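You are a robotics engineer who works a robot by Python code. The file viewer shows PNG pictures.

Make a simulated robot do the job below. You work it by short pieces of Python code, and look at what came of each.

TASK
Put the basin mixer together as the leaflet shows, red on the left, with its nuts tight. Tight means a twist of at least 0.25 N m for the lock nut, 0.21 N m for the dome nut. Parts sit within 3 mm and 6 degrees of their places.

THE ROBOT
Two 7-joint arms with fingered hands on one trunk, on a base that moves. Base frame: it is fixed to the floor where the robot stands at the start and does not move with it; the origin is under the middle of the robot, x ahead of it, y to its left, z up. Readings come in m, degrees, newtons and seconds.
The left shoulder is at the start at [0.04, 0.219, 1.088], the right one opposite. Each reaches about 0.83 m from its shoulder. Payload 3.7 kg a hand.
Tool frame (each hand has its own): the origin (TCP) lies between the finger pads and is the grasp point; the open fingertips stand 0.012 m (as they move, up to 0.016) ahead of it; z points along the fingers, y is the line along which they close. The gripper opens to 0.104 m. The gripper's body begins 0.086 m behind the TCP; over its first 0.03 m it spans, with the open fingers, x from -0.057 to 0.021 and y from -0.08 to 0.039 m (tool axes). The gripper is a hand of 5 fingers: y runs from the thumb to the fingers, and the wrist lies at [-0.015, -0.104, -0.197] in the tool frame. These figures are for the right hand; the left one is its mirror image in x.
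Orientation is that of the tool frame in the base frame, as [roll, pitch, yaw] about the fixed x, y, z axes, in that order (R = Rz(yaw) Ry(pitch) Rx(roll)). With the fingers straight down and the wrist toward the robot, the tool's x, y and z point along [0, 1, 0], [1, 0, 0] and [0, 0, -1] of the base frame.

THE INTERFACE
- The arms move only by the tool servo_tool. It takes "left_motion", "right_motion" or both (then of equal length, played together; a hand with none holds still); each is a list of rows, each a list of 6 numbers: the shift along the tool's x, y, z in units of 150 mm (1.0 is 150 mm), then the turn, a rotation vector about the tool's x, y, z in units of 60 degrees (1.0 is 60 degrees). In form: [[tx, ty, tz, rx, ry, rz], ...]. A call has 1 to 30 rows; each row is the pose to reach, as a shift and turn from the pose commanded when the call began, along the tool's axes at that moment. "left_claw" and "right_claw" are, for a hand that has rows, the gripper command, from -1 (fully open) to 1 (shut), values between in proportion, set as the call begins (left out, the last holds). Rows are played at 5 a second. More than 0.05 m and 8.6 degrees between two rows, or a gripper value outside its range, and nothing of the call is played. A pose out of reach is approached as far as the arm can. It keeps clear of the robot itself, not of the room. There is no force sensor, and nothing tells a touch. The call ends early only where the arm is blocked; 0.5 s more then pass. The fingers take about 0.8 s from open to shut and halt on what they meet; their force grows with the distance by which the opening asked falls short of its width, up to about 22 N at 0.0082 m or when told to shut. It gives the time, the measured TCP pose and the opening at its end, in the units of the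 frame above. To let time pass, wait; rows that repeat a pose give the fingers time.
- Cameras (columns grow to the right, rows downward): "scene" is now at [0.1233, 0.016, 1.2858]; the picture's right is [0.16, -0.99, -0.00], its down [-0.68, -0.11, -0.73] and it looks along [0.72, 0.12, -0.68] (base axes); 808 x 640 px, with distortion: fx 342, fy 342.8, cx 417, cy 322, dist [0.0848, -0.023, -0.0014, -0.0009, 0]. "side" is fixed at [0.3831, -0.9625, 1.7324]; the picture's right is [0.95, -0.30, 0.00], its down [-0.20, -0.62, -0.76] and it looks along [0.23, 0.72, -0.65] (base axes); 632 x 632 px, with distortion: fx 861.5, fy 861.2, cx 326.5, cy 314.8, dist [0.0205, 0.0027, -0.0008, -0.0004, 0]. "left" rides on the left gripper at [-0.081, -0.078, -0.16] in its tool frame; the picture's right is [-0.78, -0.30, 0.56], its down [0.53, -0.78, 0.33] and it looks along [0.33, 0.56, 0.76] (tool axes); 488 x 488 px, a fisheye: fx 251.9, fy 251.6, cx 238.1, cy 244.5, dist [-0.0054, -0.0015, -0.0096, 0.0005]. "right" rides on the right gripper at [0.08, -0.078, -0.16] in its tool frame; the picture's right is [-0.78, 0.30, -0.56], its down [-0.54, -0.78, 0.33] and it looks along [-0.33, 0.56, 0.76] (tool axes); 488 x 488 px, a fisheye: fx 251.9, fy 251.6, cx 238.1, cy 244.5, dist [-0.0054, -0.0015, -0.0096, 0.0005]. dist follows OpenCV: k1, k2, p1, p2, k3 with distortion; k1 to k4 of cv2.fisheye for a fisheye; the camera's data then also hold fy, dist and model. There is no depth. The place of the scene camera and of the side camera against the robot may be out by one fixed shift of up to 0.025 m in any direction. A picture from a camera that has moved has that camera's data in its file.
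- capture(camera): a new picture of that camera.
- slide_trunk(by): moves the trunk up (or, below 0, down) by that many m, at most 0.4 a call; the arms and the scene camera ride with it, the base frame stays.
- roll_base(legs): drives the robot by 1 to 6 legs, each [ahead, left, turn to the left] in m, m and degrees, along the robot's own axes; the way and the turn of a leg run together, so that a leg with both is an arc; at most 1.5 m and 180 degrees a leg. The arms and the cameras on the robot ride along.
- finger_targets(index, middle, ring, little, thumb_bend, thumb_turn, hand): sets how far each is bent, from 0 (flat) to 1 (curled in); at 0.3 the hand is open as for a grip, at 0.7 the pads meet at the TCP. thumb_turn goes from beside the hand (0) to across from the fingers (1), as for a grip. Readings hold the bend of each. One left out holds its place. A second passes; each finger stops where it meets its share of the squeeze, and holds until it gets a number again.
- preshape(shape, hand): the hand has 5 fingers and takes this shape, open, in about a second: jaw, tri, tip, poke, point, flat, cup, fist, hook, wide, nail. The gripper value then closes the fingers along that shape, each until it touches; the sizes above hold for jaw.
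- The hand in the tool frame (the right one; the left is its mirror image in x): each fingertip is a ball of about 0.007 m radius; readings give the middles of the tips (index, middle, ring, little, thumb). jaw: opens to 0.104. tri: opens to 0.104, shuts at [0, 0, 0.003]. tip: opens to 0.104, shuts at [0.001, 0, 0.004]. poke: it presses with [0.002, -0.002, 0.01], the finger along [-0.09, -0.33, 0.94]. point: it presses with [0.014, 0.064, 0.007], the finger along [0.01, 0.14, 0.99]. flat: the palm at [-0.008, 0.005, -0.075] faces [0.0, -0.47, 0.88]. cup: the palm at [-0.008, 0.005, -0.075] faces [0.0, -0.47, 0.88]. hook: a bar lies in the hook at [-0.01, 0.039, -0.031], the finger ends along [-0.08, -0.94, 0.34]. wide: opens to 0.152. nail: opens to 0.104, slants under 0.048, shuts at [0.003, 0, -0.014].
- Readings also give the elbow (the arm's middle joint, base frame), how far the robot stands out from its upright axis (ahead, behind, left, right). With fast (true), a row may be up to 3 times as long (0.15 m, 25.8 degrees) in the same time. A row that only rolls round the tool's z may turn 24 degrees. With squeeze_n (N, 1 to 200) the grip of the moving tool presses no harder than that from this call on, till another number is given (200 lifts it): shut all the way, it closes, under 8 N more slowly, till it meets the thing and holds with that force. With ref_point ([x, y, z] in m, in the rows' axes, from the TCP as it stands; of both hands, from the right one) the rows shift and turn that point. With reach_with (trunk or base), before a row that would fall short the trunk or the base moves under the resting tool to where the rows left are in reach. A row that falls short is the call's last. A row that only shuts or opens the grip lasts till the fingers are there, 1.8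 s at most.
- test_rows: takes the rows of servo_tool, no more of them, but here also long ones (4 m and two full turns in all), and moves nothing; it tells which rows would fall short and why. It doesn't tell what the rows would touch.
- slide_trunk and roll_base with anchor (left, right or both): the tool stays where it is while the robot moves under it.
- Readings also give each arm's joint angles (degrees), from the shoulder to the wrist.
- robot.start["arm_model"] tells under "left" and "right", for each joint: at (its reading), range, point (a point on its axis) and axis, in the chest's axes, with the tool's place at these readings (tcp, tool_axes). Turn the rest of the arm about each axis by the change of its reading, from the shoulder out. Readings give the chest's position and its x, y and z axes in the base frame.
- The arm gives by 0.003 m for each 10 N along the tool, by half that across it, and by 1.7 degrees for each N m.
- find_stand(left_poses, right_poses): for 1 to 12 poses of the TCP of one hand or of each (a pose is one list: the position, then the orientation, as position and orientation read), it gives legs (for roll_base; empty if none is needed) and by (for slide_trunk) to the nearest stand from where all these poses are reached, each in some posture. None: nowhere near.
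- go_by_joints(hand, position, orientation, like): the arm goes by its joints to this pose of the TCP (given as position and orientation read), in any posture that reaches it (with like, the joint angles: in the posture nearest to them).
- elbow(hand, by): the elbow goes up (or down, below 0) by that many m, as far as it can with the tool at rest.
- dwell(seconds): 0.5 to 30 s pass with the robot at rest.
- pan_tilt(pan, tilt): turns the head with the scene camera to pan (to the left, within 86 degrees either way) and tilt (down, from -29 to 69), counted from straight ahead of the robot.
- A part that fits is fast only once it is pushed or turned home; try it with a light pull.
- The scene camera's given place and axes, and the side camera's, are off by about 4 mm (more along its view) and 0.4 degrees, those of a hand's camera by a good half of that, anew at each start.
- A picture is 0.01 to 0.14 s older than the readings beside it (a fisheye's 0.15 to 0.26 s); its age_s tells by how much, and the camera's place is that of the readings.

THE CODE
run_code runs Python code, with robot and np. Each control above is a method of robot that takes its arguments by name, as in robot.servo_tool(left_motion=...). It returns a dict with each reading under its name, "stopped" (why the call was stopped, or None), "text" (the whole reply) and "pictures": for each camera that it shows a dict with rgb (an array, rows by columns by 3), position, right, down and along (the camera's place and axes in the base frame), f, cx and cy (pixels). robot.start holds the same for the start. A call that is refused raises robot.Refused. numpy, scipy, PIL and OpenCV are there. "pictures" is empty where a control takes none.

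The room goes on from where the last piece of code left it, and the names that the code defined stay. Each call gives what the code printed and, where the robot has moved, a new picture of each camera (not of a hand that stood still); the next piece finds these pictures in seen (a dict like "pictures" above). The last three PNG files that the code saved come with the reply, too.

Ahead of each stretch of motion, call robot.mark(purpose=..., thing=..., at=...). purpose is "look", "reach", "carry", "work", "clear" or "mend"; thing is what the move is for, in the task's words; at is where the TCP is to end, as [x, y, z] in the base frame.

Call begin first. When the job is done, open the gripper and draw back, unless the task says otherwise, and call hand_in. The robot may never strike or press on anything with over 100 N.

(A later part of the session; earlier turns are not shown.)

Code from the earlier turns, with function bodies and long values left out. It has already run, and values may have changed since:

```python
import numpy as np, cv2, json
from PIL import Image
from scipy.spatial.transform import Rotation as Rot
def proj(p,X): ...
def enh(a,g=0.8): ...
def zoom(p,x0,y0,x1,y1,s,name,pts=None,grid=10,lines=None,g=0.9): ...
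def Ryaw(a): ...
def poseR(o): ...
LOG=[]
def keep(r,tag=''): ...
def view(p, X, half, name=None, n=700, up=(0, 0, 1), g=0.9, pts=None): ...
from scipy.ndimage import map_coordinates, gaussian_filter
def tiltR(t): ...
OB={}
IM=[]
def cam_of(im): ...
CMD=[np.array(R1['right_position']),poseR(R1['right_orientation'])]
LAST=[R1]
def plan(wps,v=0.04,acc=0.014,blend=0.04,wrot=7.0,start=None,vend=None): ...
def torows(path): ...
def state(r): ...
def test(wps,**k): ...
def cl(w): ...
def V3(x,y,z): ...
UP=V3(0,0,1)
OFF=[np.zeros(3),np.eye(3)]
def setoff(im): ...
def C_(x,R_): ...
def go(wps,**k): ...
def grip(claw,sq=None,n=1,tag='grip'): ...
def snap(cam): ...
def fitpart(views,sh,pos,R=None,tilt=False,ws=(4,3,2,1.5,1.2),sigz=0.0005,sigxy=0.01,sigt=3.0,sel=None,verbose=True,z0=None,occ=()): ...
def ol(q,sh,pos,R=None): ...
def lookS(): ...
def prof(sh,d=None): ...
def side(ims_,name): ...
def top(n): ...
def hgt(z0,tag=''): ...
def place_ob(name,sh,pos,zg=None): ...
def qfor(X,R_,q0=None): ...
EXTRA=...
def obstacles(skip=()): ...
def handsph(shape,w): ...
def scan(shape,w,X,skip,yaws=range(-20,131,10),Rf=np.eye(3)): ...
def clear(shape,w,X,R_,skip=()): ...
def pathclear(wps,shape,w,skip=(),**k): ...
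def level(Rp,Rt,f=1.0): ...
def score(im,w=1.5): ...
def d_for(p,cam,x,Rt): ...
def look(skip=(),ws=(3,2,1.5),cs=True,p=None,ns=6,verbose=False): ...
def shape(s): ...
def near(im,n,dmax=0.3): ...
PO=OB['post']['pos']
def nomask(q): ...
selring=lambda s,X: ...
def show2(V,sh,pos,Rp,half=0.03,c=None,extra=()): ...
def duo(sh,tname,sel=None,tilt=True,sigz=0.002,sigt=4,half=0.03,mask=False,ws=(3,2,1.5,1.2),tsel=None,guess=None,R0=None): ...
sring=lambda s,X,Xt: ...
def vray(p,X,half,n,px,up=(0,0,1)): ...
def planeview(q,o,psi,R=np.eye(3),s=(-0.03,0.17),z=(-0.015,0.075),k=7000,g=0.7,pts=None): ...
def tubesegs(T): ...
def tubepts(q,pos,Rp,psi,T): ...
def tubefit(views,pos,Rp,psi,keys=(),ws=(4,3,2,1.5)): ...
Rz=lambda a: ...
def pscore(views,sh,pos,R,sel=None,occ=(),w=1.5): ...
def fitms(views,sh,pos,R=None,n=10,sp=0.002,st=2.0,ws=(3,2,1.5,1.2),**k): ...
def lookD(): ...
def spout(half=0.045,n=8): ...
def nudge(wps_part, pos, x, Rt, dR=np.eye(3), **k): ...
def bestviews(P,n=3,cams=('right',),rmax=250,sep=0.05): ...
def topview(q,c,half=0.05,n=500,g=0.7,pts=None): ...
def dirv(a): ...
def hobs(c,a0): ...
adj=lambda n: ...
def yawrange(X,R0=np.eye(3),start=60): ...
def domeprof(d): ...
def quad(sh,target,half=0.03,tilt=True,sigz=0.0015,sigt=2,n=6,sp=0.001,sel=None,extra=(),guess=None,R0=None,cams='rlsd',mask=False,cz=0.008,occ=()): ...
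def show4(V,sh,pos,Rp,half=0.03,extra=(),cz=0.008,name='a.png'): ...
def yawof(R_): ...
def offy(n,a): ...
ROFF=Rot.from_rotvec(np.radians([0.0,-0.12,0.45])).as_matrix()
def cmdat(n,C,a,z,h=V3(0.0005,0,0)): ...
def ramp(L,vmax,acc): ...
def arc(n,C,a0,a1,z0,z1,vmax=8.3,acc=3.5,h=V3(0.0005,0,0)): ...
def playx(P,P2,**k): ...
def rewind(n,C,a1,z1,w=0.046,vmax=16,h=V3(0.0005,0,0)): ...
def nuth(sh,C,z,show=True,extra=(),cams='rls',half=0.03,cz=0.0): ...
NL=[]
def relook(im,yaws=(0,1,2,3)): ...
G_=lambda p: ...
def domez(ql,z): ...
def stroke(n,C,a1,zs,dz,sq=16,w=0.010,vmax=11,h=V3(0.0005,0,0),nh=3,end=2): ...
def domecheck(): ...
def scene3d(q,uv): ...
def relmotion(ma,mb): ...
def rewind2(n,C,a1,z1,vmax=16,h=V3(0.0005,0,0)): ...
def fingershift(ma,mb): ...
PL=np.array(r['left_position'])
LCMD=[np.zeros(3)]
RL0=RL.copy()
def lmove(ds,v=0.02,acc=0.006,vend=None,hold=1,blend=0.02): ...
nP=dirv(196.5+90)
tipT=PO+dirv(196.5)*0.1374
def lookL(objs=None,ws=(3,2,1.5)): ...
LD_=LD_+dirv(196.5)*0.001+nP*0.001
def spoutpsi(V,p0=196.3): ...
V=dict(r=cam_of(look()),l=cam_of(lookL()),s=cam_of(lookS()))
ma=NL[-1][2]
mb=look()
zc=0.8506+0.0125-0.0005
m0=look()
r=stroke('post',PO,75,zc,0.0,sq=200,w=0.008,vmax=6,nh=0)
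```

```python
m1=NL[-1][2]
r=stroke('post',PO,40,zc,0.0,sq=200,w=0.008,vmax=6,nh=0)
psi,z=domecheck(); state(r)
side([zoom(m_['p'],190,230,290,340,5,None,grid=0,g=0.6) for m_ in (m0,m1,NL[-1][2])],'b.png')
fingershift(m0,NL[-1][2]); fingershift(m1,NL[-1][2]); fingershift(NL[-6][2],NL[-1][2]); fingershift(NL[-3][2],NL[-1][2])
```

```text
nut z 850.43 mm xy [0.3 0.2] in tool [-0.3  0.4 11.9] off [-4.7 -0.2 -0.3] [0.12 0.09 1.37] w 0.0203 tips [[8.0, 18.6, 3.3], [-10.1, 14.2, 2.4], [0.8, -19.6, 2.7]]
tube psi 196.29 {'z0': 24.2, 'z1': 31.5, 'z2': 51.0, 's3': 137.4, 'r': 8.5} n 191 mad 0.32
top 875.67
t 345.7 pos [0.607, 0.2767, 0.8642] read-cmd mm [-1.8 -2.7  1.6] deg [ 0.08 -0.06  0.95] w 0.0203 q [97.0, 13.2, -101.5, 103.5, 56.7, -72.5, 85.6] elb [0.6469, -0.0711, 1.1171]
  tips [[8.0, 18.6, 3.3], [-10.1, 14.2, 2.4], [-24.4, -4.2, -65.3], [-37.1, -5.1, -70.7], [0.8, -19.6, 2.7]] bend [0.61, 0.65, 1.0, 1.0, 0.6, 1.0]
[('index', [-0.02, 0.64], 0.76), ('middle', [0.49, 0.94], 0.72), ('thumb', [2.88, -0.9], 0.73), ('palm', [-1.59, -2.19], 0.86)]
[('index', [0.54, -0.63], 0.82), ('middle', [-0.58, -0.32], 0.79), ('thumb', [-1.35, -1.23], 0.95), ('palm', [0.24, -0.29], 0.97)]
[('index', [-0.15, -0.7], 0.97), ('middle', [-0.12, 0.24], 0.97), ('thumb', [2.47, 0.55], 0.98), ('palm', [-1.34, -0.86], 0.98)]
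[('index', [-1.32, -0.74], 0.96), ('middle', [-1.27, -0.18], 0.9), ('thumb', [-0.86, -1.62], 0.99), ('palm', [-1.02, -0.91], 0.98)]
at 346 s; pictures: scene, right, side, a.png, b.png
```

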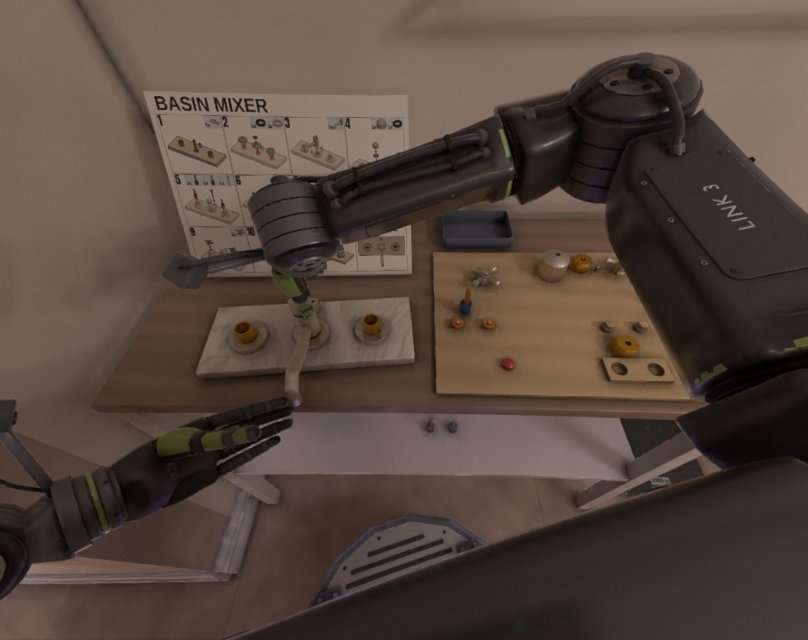

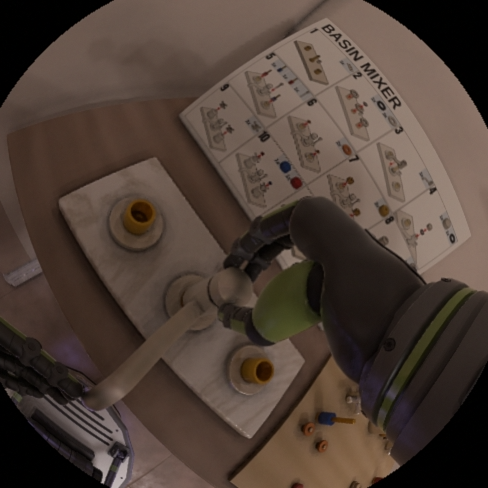

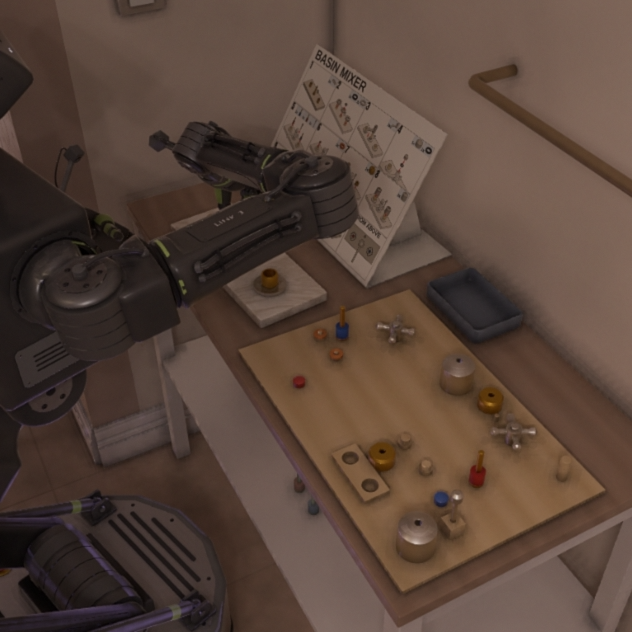

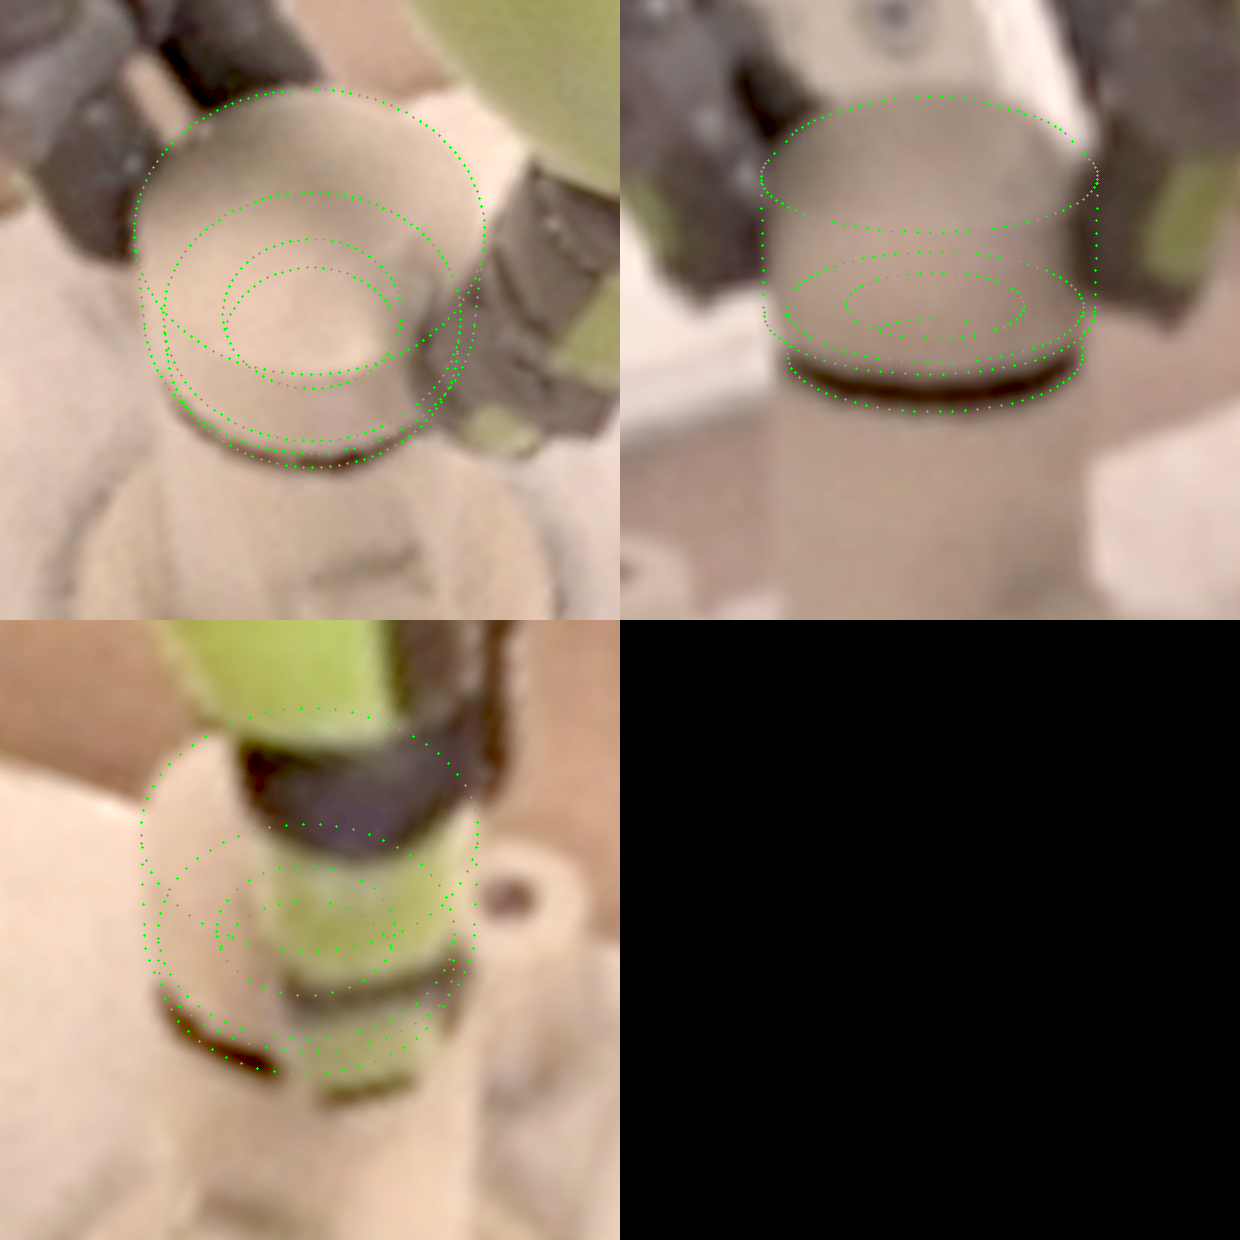

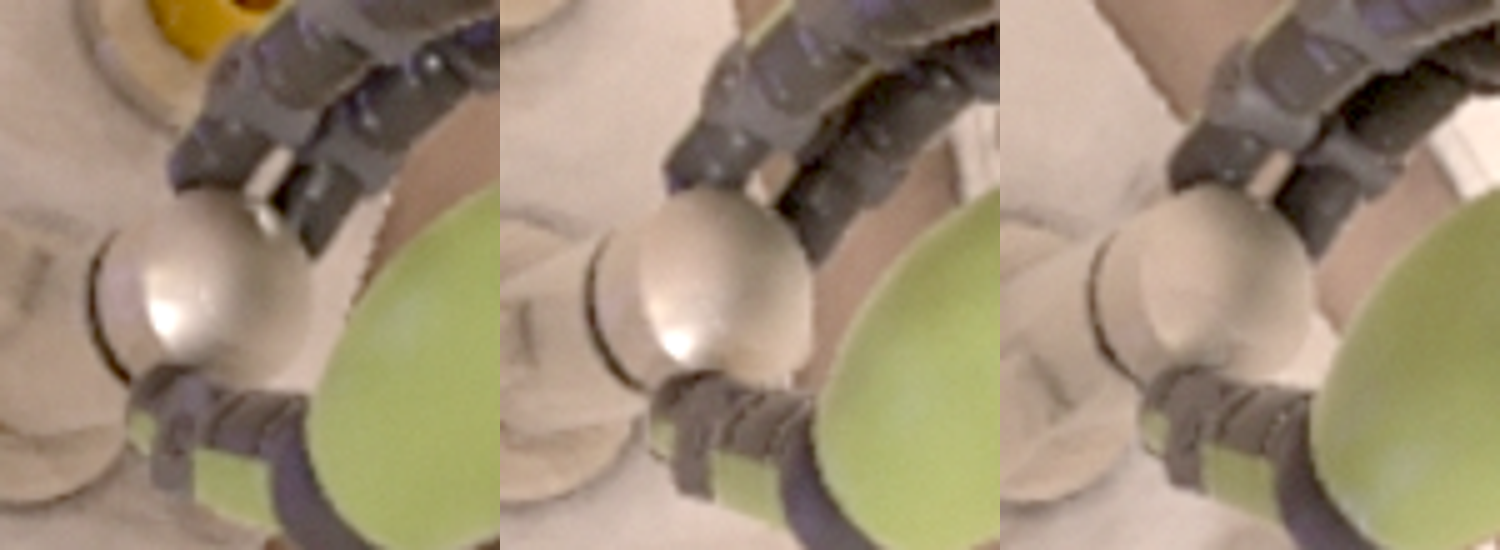

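```python
ma=NL[-1][2]; ra=LAST[0]
r=grip(cl(0.046),n=3)
mb=look(); v=relmotion(ma,mb); fingershift(ma,mb)
print(np.array(r['right_joint angles'])-np.array(ra['right_joint angles']))
for r_ in LOG[-14:]:
    if 'cmd' in r_: print(r_['time_s'],round(yawof(r_['cmd'][1])),((np.array(r_['right_position'])-r_['cmd'][0])*1e3).round(1),Rot.from_matrix(poseR(r_['right_orientation'])@r_['cmd'][1].T).as_rotvec(degrees=True).round(2),r_['right_grip_width'])
```

```text
t 347.6 pos [0.6051, 0.2787, 0.8645] read-cmd mm [-3.7 -0.7  1.9] deg [0.01 0.02 0.55] w 0.0468 q [97.1, 12.8, -101.3, 103.3, 56.9, -72.9, 86.0] elb [0.6454, -0.068, 1.1187]
  tips [[8.8, 30.5, 4.8], [-8.6, 29.7, 4.6], [-25.4, -7.5, -54.9], [-36.2, -7.5, -62.5], [-0.2, -31.9, 3.1]] bend [0.52, 0.52, 0.95, 0.96, 0.51, 1.0]
n 209 shift mm [ 0.46 -0.45  0.94] turn deg [-0.145  0.013 -0.687] sd [0.007 0.013 0.009] mad 0.04
[('index', [4.57, -10.65], 0.92), ('middle', [-5.16, 0.08], 0.68), ('thumb', [-6.64, 12.94], 0.93), ('palm', [-0.65, -1.03], 0.98)]
[ 0.1 -0.4  0.2 -0.2  0.2 -0.4  0.4]
321.4 30 [-3.  -2.1  1.1] [ 0.19 -0.24  0.35] 0.0184
323.0 30 [-3.7 -0.5  2.9] [ 0.14 -0.16  0.55] 0.0468
325.1 115 [-4.8 -0.9  3.3] [0.01 0.1  0.25] 0.0468
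326.6 115 [-4.3 -1.1  0.9] [0.06 0.24 0.15] 0.0253
328.6 85 [-4.5 -0.8  0.8] [0.33 0.25 0.55] 0.0221
330.3 85 [-4.3 -0.9  0.6] [0.33 0.15 0.65] 0.0214
332.4 85 [-4.5 -0.6  0.6] [0.33 0.15 0.65] 0.0221
335.3 35 [-4.6 -1.5  0.3] [-0.14 -0.1   0.55] 0.0221
337.2 35 [-4.2 -0.6  2.9] [-0.2  -0.01  0.45] 0.0477
339.5 110 [-4.7 -1.2  2.7] [0.34 0.11 0.35] 0.0477
341.4 110 [-5.  -0.9  1.2] [0.12 0.14 0.25] 0.0249
343.4 75 [-3.1 -1.6  1.6] [-0.07  0.    0.65] 0.021
345.7 40 [-1.8 -2.7  1.6] [ 0.08 -0.06  0.95] 0.0203
347.6 40 [-3.7 -0.7  1.9] [0.01 0.02 0.55] 0.0468
at 348 s; pictures: scene, right, side
```

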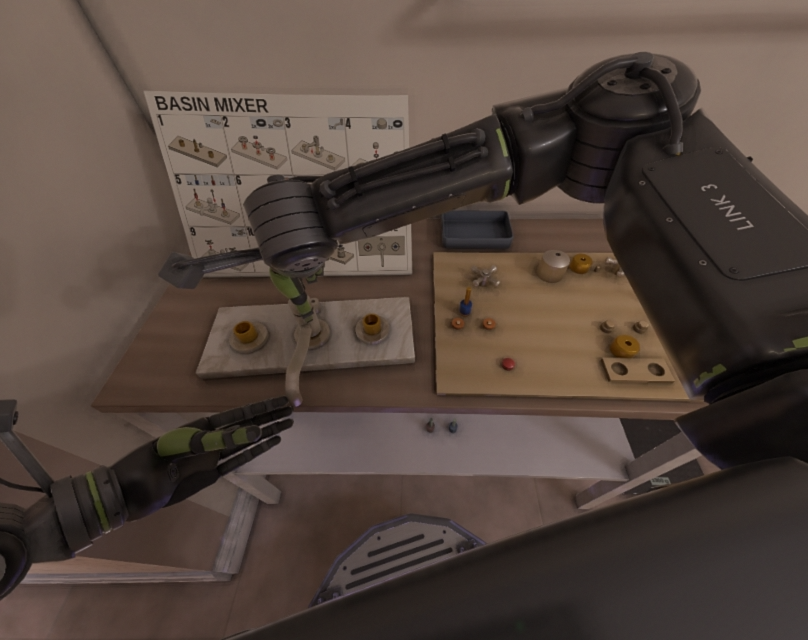

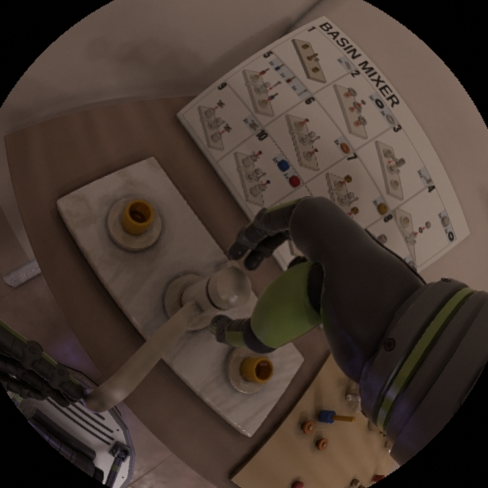

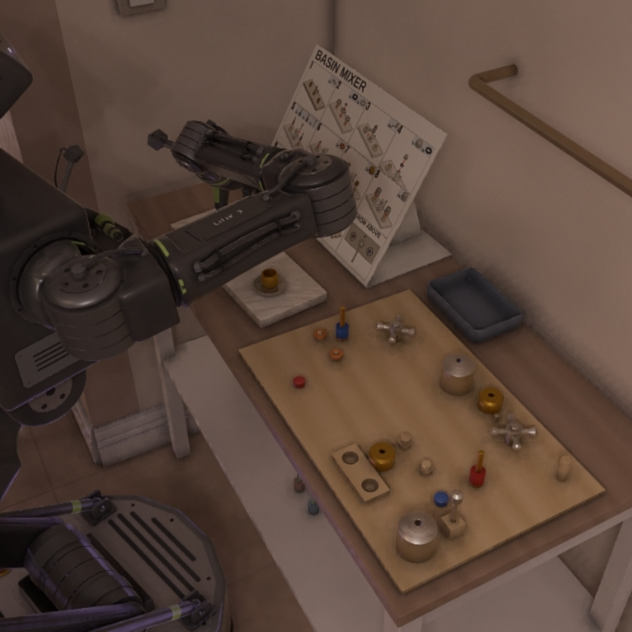

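```python
sa=NL[-1][1]['s']; sb=snap('scene')
def flow(a,b,box):
    u0,v0,u1,v1=box; A,B=[cv2.cvtColor(k['rgb'],cv2.COLOR_RGB2GRAY).astype(np.float32) for k in(a,b)]
    W=np.float32([[1,0,4],[0,1,4]]); cc,W=cv2.findTransformECC(A[v0:v1,u0:u1],B[v0-4:v1+4,u0-4:u1+4],W,cv2.MOTION_TRANSLATION,(3,100,1e-6),None,1); return (W[:,2]-4).round(2),round(cc,3)
for nm,bx in dict(leaflet=(155,95,300,150),mat=(440,250,620,390),wrist=(250,180,330,270),cam=(165,250,215,290),elbow=(560,65,700,200),deck=(215,315,280,365)).items(): print(nm,flow(sa,sb,bx))
print(sa['position'],sb['position'])
V=dict(r=cam_of(mb),l=cam_of(lookL()),s=cam_of(lookS())); psi=spoutpsi(V)
```

```text
leaflet (array([ 0.46, -0.  ], dtype=float32), 0.989)
mat (array([0.05, 0.  ], dtype=float32), 0.993)
wrist (array([-3.  , -0.33], dtype=float32), 0.972)
cam (array([-3.03, -0.49], dtype=float32), 0.919)
elbow (array([-2.36, -0.4 ], dtype=float32), 0.995)
deck (array([ 0.31, -0.13], dtype=float32), 0.997)
[0.3024 0.0355 1.2602] [0.3164 0.0415 1.2656]
tube psi 196.58 {'z0': 24.2, 'z1': 31.5, 'z2': 51.0, 's3': 137.4, 'r': 8.5} n 183 mad 0.29
at 348 s; pictures: none, as the robot has not moved
```

```python
def band(ql,z0=0.840,z1=0.858,r_=0.016,C=PO,angs=range(-25,26,5)):
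    d=ql['position']-C; a0=np.degrees(np.arctan2(d[1],d[0])); Z=np.arange(z0,z1,0.00005); out=[]
    lin=(ql['rgb'].astype(float)/255)
    for a in angs:
        uv=proj(ql,V3(C[0],C[1],0)+dirv(a0+a)*r_+Z[:,None]*UP); g=sum(map_coordinates(lin[...,c],[uv[:,1],uv[:,0]],order=3) for c in range(3)); out.append(g)
    g=np.mean(out,0); k=g.argmin(); lo=g[k-110:k-80].mean() if k>110 else g[:20].mean(); hi=g[k+80:k+110].mean(); b=np.interp(np.arange(len(Z)),[k-40,k+40],[lo,hi])
    w=(1-g/b)[max(0,k-80):k+80]; return round(w.sum()*0.05,2),round((w*Z[max(0,k-80):k+80]).sum()/w.sum()*1e3,2)
for i,(p_,v_,m_) in enumerate(NL): print(i,m_['rd']['time_s'],round(yawof(m_['cmd'][1])),band(v_['l']),band(v_['r'],angs=range(-20,21,5)))
print('now',band(V['l']),band(V['r'],angs=range(-20,21,5)))
Ls=[im for im in IM if im['cam']=='left'][-7:]
print([(band(cam_of(im)),cam_of(im)['position'][2].round(3)) for im in Ls])
```

```text
0 257.5 27 (np.float64(5.33), np.float64(851.02)) (np.float64(4.96), np.float64(849.11))
1 266.6 27 (np.float64(5.28), np.float64(850.46)) (np.float64(4.9), np.float64(850.44))
2 275.4 27 (np.float64(5.22), np.float64(850.33)) (np.float64(4.69), np.float64(849.84))
3 284.4 27 (np.float64(5.09), np.float64(849.8)) (np.float64(4.48), np.float64(850.21))
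4 293.4 27 (np.float64(4.86), np.float64(849.25)) (np.float64(4.45), np.float64(847.8))
5 302.4 30 (np.float64(4.58), np.float64(849.16)) (np.float64(4.11), np.float64(849.33))
6 311.7 30 (np.float64(4.21), np.float64(848.75)) (np.float64(3.77), np.float64(848.73))
7 321.4 30 (np.float64(3.72), np.float64(848.61)) (np.float64(3.02), np.float64(848.63))
8 328.6 85 (np.float64(3.57), np.float64(848.56)) (np.float64(3.24), np.float64(849.02))
9 335.3 35 (np.float64(3.43), np.float64(848.53)) (np.float64(2.86), np.float64(848.6))
10 343.4 75 (np.float64(3.35), np.float64(848.35)) (np.float64(3.17), np.float64(848.71))
11 345.7 40 (np.float64(3.35), np.float64(848.42)) (np.float64(2.58), np.float64(848.94))
now (np.float64(3.37), np.float64(848.4)) (np.float64(2.85), np.float64(848.52))
[((np.float64(3.67), np.float64(848.61)), np.float64(0.91)), ((np.float64(3.35), np.float64(848.43)), np.float64(0.962)), ((np.float64(3.49), np.float64(848.39)), np.float64(0.96)), ((np.float64(3.43), np.float64(848.53)), np.float64(0.961)), ((np.float64(3.35), np.float64(848.35)), np.float64(0.96)), ((np.float64(3.35), np.float64(848.42)), np.float64(0.96)), ((np.float64(3.37), np.float64(848.4)), np.float64(0.96))]
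at 348 s; pictures: none, as the robot has not moved
```

```python
place_ob('domeP','dome',V3(PO[0]+0.0002,PO[1]+0.0001,0.8505))
rows=[]
for nm,P,hf in (('cB',OB['cB']['pos']+UP*0.03,0.042),('cR',OB['cR']['pos']+UP*0.03,0.042),('vR',OB['vR']['pos']+UP*0.025,0.022),('vL',OB['vL']['pos']+UP*0.025,0.022)):
    idx=bestviews(P,4,sep=0.06); print(nm,idx)
    rows.append([view(cam_of(IM[i]),P,hf,None,380,g=0.55) for i in idx])
o=Image.new('RGB',(1520,1520))
for j,row in enumerate(rows):
    for i,im in enumerate(row): o.paste(im,(380*i,380*j))
o.save('a.png'); print(prof('cart')*1e3)
```

```text
cB [164, 122, 161, 174]
cR [138, 100, 124, 7]
vR [76, 97, 188, 228]
vL [118, 97, 209, 157]
[[   0.        0.        0.    ]
 [   9.4023    0.        0.    ]
 [   9.4023    6.9638    0.    ]
 [  10.4023    6.9638 1000.    ]
 [  10.4023   25.7801 1000.    ]
 [   4.0371   25.7801    0.    ]
 [   4.0371   64.1137    0.    ]
 [   3.0371   65.1137 1000.    ]
 [   0.       65.1137    0.    ]]
at 348 s; pictures: a.png
```

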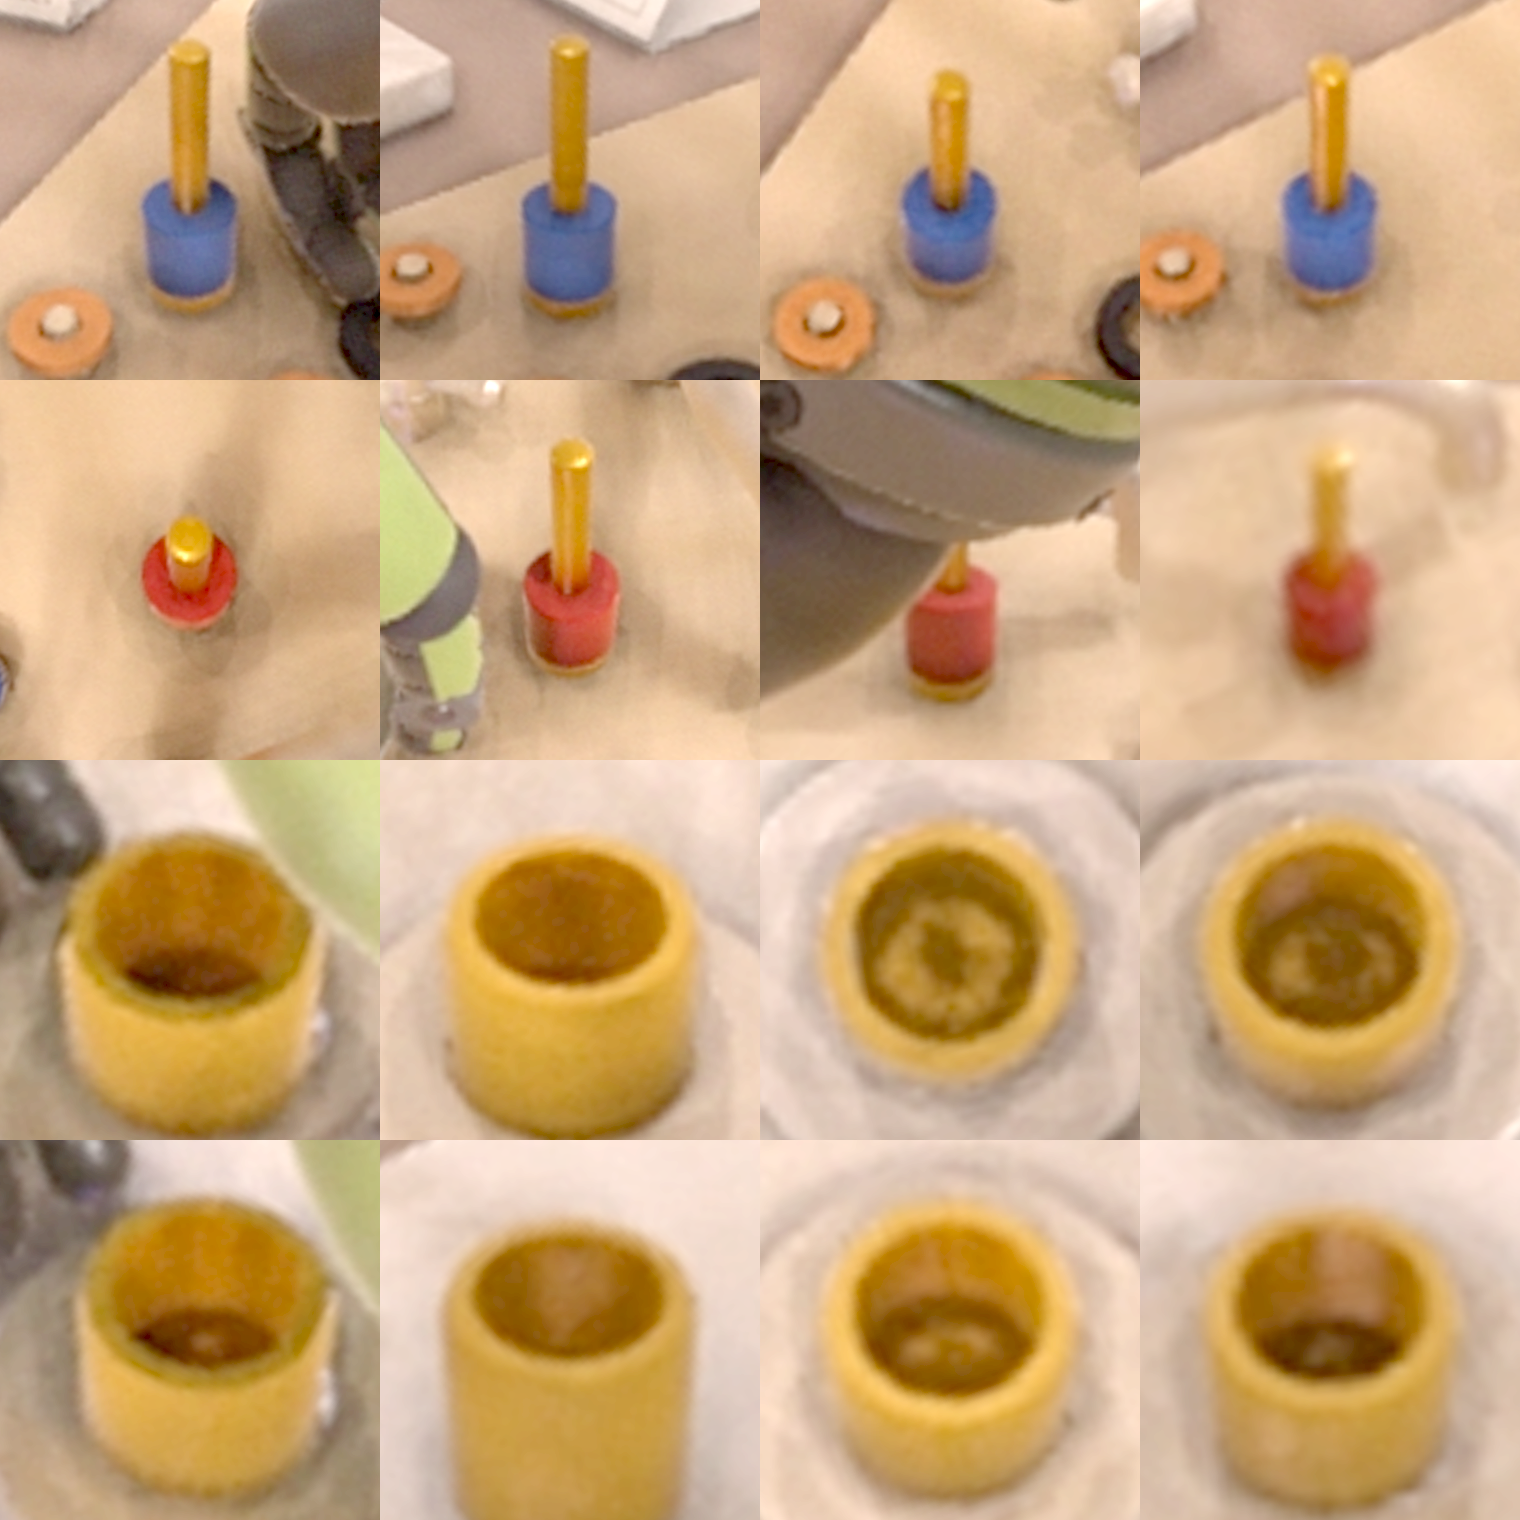

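```python
CR=OB['cR']['pos']; CB=OB['cB']['pos']
EXTRA['h2']=hobs(V3(0.8813,-0.2562,0),10)+[((0.8813,-0.2562),0.033,0.7965)]
EXTRA['pegS']=[((0.9187,-0.3399),0.008,0.80)]
scan('tri',0.03,CR+UP*0.06,('cR',),yaws=range(30,101,10))
scan('tri',0.03,OB['vL']['pos']+UP*0.064,('vL',),yaws=range(40,111,10))
scan('tri',0.03,OB['vR']['pos']+UP*0.064,('vR',),yaws=range(20,111,10))
Rg=Ryaw(60); G=CR+UP*0.0597
x0=CMD[0]+V3(-0.0042,-0.0006,0.001); Rn=ROFF@CMD[1]; OFF[0]=V3(-0.0042,-0.0006,0.001); OFF[1]=ROFF.copy()
wp=[(x0+UP*0.04,Rn),(V3(0.66,0.17,0.915),Ryaw(48)),(V3(0.785,-0.26,0.885),Rg),(G+UP*0.024+OFF[0]-V3(-0.0005,0.0005,0.001),Rg)]
c=pathclear(wp,'tri',0.046); test([C_(*w_) for w_ in wp])
```

```text
30 (39.4, 'rod') ok [ 27. 106. -55.  97. 116. -27. -20.]
40 (37.8, 'rod') ok [ 33. 103. -57.  92. 126. -34. -39.]
50 (37.9, 'rod') ok [ 33. 101. -56.  87. 133. -42. -55.]
60 (39.6, 'rod') ok [ 32.  98. -52.  82. 136. -51. -66.]
70 (42.8, 'rod') ok [ 30.  94. -46.  76. 135. -61. -75.]
80 (44.9, 'h2') ok [ 30.  89. -40.  70. 130. -71. -82.]
90 (47.0, 'h2') ok [ 33.  83. -36.  64. 123. -83. -89.]
100 (49.7, 'pegB') ok [ 39.  78. -35.  58. 116. -93. -96.]
40 (44.7, 'fL') ok [ 61. -10. -64.  81.  21. -93.  56.]
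50 (44.7, 'fL') ok [ 61.  -7. -64.  82.  26. -88.  48.]
60 (44.7, 'fL') ok [ 62.  -5. -63.  83.  32. -83.  38.]
70 (44.7, 'fL') ok [ 63.  -3. -63.  82.  39. -78.  28.]
80 (44.7, 'fL') ok [ 64.  -2. -63.  80.  47. -74.  16.]
90 (43.1, 'domeP') ok [ 65.  -1. -63.  77.  56. -71.   4.]
100 (41.2, 'domeP') ok [ 67.  -1. -63.  72.  64. -70. -10.]
110 (40.9, 'domeP') ok [ 68.  -2. -63.  67.  73. -71. -24.]
20 (44.7, 'fR') ok [  52.   17.  -57.  116.   21. -112.   69.]
30 (44.7, 'fR') ok [  52.   21.  -57.  118.   26. -105.   62.]
40 (44.7, 'fR') ok [ 52.  24. -56. 118.  31. -98.  54.]
50 (44.7, 'fR') ok [ 53.  27. -56. 118.  37. -91.  45.]
60 (44.7, 'fR') ok [ 53.  30. -55. 117.  44. -85.  35.]
70 (41.9, 'domeP') ok [ 54.  32. -55. 115.  51. -80.  24.]
80 (38.0, 'domeP') ok [ 56.  33. -55. 112.  59. -76.  12.]
90 (36.0, 'domeP') ok [ 57.  34. -56. 108.  68. -73.  -1.]
100 (36.2, 'domeP') ok [ 59.  33. -57. 104.  76. -73. -13.]
110 (36.7, 'domeP') ok [ 61.  32. -58.  99.  83. -75. -26.]
path clearance (7.1, 'domeP') at [0.6088 0.2794 0.8682] 0 84
20 rows: every row is in reach
right fingertips at the last pose, as now bent (base frame): [[0.808, -0.282, 0.847], [0.823, -0.291, 0.847], [0.818, -0.332, 0.906], [0.827, -0.337, 0.913], [0.784, -0.34, 0.848]]
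at 348 s; pictures: scene, side
```

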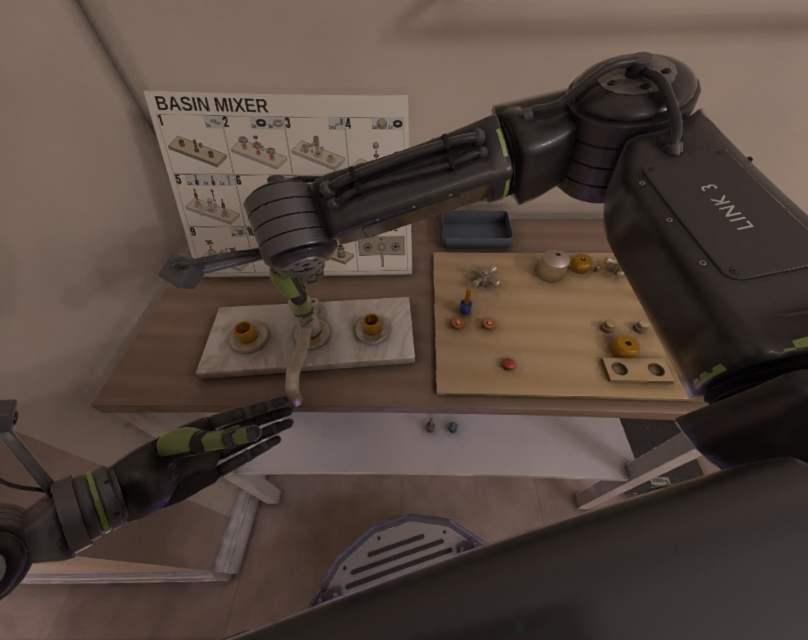

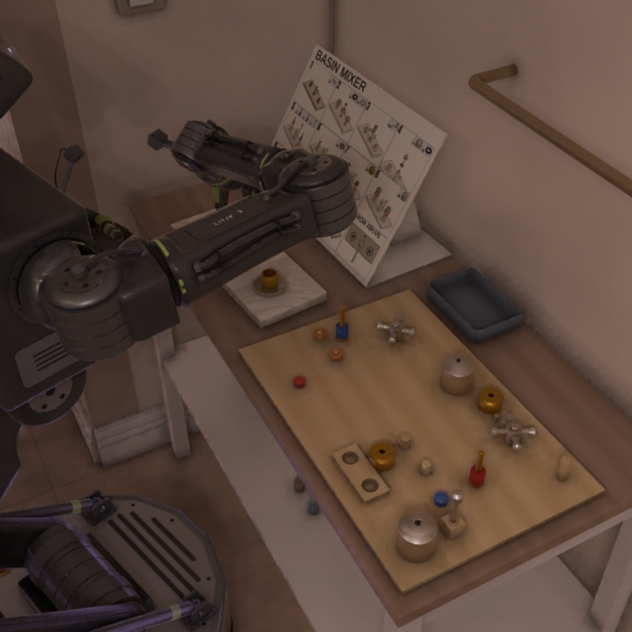

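```python
def go2(wps,lds,claw=None,**k):
    path=plan([C_(*w) for w in wps],**k); path+=path[-1:]
    lp=plan([(np.asarray(d,float),np.eye(3)) for d in lds],v=0.012,acc=0.004,blend=0.02,start=[LCMD[0],np.eye(3)]); assert len(lp)<=len(path)<=30
    lp+=lp[-1:]*(len(path)-len(lp)); lrows=[np.r_[RL0.T@(p-LCMD[0])/0.15,0,0,0].tolist() for p,_ in lp]
    kw=dict(left_motion=lrows,right_motion=torows(path)); t=robot.test_rows(**kw); assert 'every row is in reach' in t,t['text']
    if claw is not None: kw['right_claw']=float(claw)
    r=robot.servo_tool(**kw); CMD[0],CMD[1]=np.array(path[-1][0]),path[-1][1]; LCMD[0]=lp[-1][0].copy(); r['cmd']=(CMD[0].copy(),CMD[1].copy()); keep(r); LAST[0]=r; state(r); return r
robot.mark(purpose='reach',thing='red cartridge',at=[float(v) for v in G])
r=go2(wp,[LD_-nP*0.025,LD_-nP*0.045-UP*0.02+dirv(196.5)*0.005])
m=look(); x,Rt=setoff(m); q=cam_of(m)
V=dict(r=q,l=cam_of(lookL()),s=cam_of(lookS()),d=cam_of(lookD()))
psi,_=tubefit([V[k] for k in 'lsd'],OB['hubP']['pos']+V3(0.0005,0,0),tiltR(np.radians([-0.1,-1.1])),196.3)
pos,Rp=fitpart([V[k] for k in 'rsd'],'cart',CR,sigz=0.0002,ws=(2,1.5,1.2)); print(Rt.T@(pos-x))
zoom(q,150,210,310,370,5,'a.png',lines=[ol(q,'cart',pos)],g=0.7)
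Image.fromarray(enh(V['l']['rgb'],0.8)).resize((976,976),Image.BICUBIC).save('b.png')
```

```text
t 352.8 pos [0.8002, -0.3105, 0.8515] read-cmd mm [-0.3  2.3  1.9] deg [ 0.09 -0.17  0.15] w 0.0468 q [96.1, 97.4, -101.1, 83.8, 119.6, -60.9, -55.3] elb [0.4718, -0.4579, 1.0756]
  tips [[8.8, 30.5, 4.8], [-8.6, 29.7, 4.6], [-25.4, -7.5, -54.9], [-36.2, -7.5, -62.5], [-0.2, -31.9, 3.1]] bend [0.52, 0.52, 0.95, 0.96, 0.51, 1.0]
vision tcp [ 0.8004 -0.3128  0.8508] off mm [-0.1  0.   1.2] deg [ 0.05 -0.13  0.29]
tube psi 196.46 {'z0': 24.2, 'z1': 31.5, 'z2': 51.0, 's3': 137.4, 'r': 8.5} n 214 mad 0.42
cart pos [ 0.7999 -0.3125  0.767 ] axis deg [0. 0.] sd [0.14 0.09 0.16] [0. 0.] n [109, 71, 62] mad 0.26
[ 0.0005 -0.0001  0.0838]
at 353 s; pictures: scene, right, left, side, a.png, b.png
```

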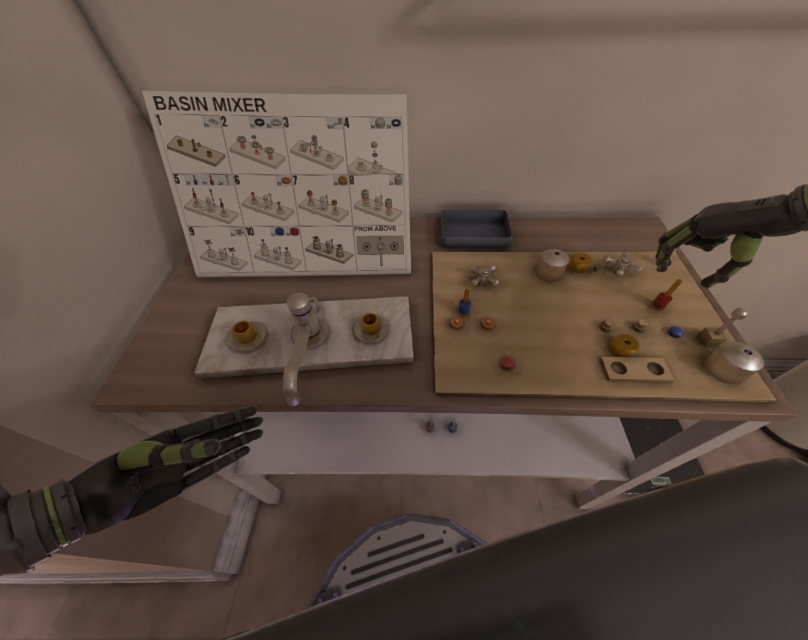

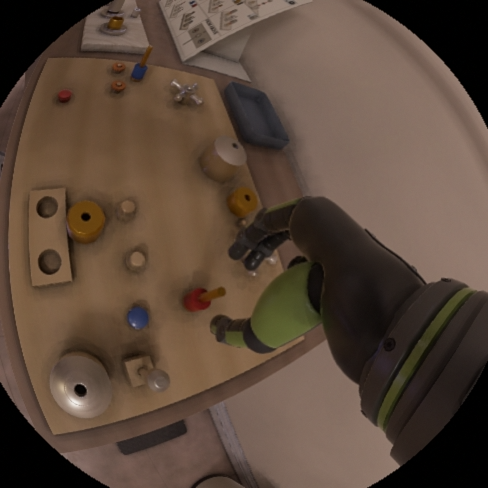

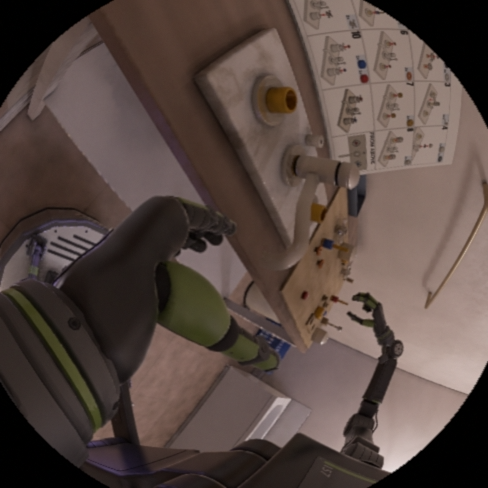

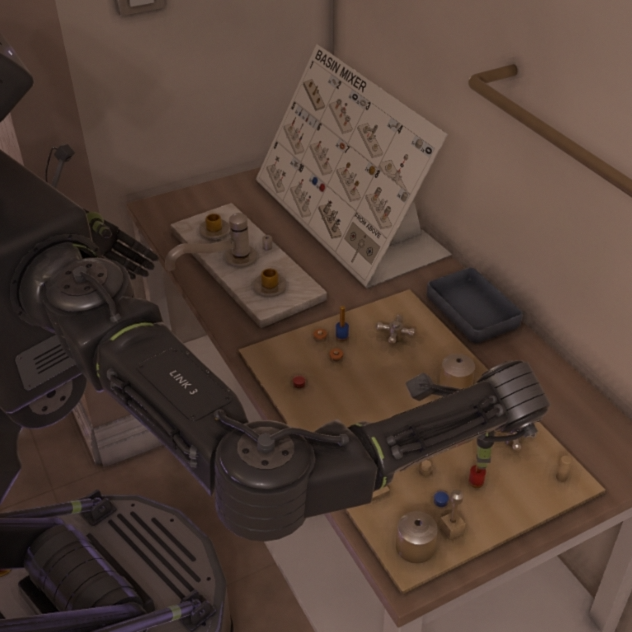

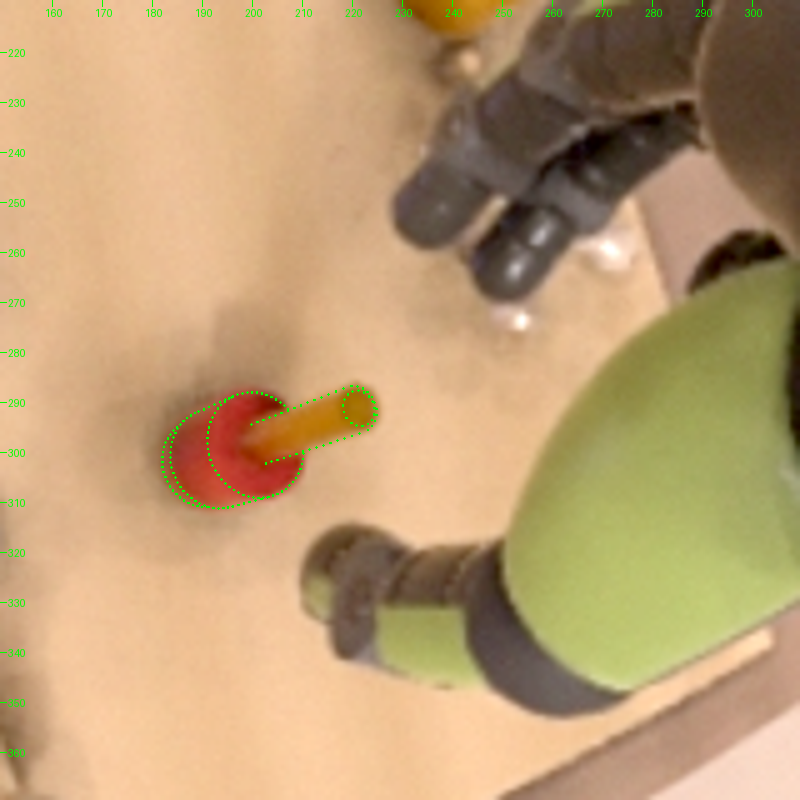

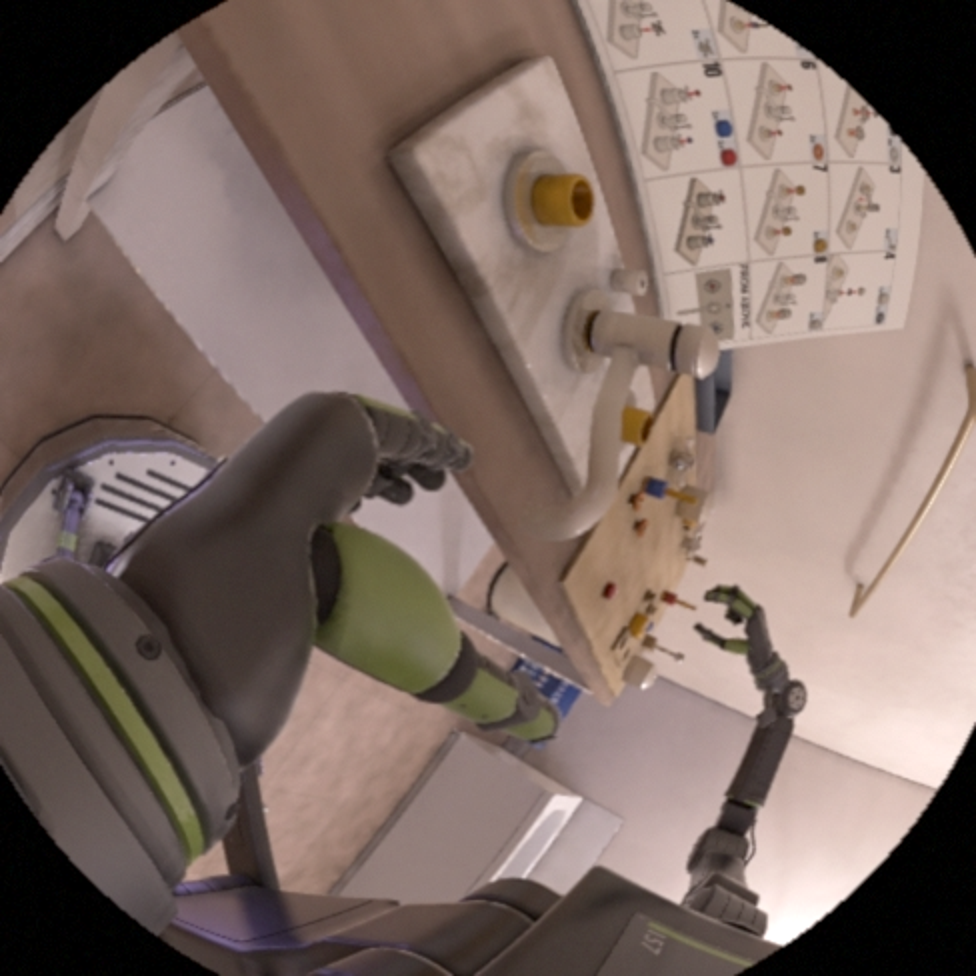

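```python
CR=pos.copy(); G=CR+UP*0.0555-Rg@V3(0,0.0015,0)
r=go([(G+UP*0.012,Rg),(G,Rg)],claw=cl(0.026),v=0.008,acc=0.004,vend=0.003,blend=0.005,quiet=True)
m0,x,Rt=hgt(CR[2]); print(Rt.T@(CR-x))
r=grip(1.0,5,n=3)
m1,x1,Rt1=hgt(CR[2]); q=cam_of(m1)
pos,Rp=fitpart([q,cam_of(lookS()),cam_of(lookD())],'cart',CR,tilt=True,sigz=0.0005,ws=(3,2,1.5,1.2)); print(Rt1.T@(pos-x1))
side([zoom(m0['p'],180,230,290,340,7,None,g=0.6),zoom(q,180,230,290,340,7,None,lines=[ol(q,'cart',pos,Rp)],g=0.6)],'a.png')
```

```text
height 56.03 off [1.3 0.2 1.7] [ 0.12 -0.1   0.68]
[0.0011 0.0006 0.056 ]
t 356.1 pos [0.8002, -0.3129, 0.8228] read-cmd mm [0.9 0.9 1.5] deg [ 0.09 -0.27  0.59] w 0.0006 q [93.7, 96.5, -104.4, 82.5, 123.0, -56.5, -59.7] elb [0.4744, -0.4539, 1.0769]
  tips [[8.9, 4.8, 4.1], [-9.2, 4.6, 3.0], [-25.3, -7.1, -60.8], [-36.4, -7.9, -66.5], [-0.4, -8.9, 3.5]] bend [0.7, 0.71, 0.99, 0.99, 0.68, 1.0]
 height 55.47 off [1.  0.3 1.1] [ 0.11 -0.1   0.64]
cart pos [ 0.7998 -0.3143  0.7676] axis deg [2.1 2.3] sd [0.21 0.16 0.24] [0.3 0.5] n [103, 72, 76] mad 0.26
[-0.     -0.001   0.0549]
at 356 s; pictures: scene, right, side, a.png
```

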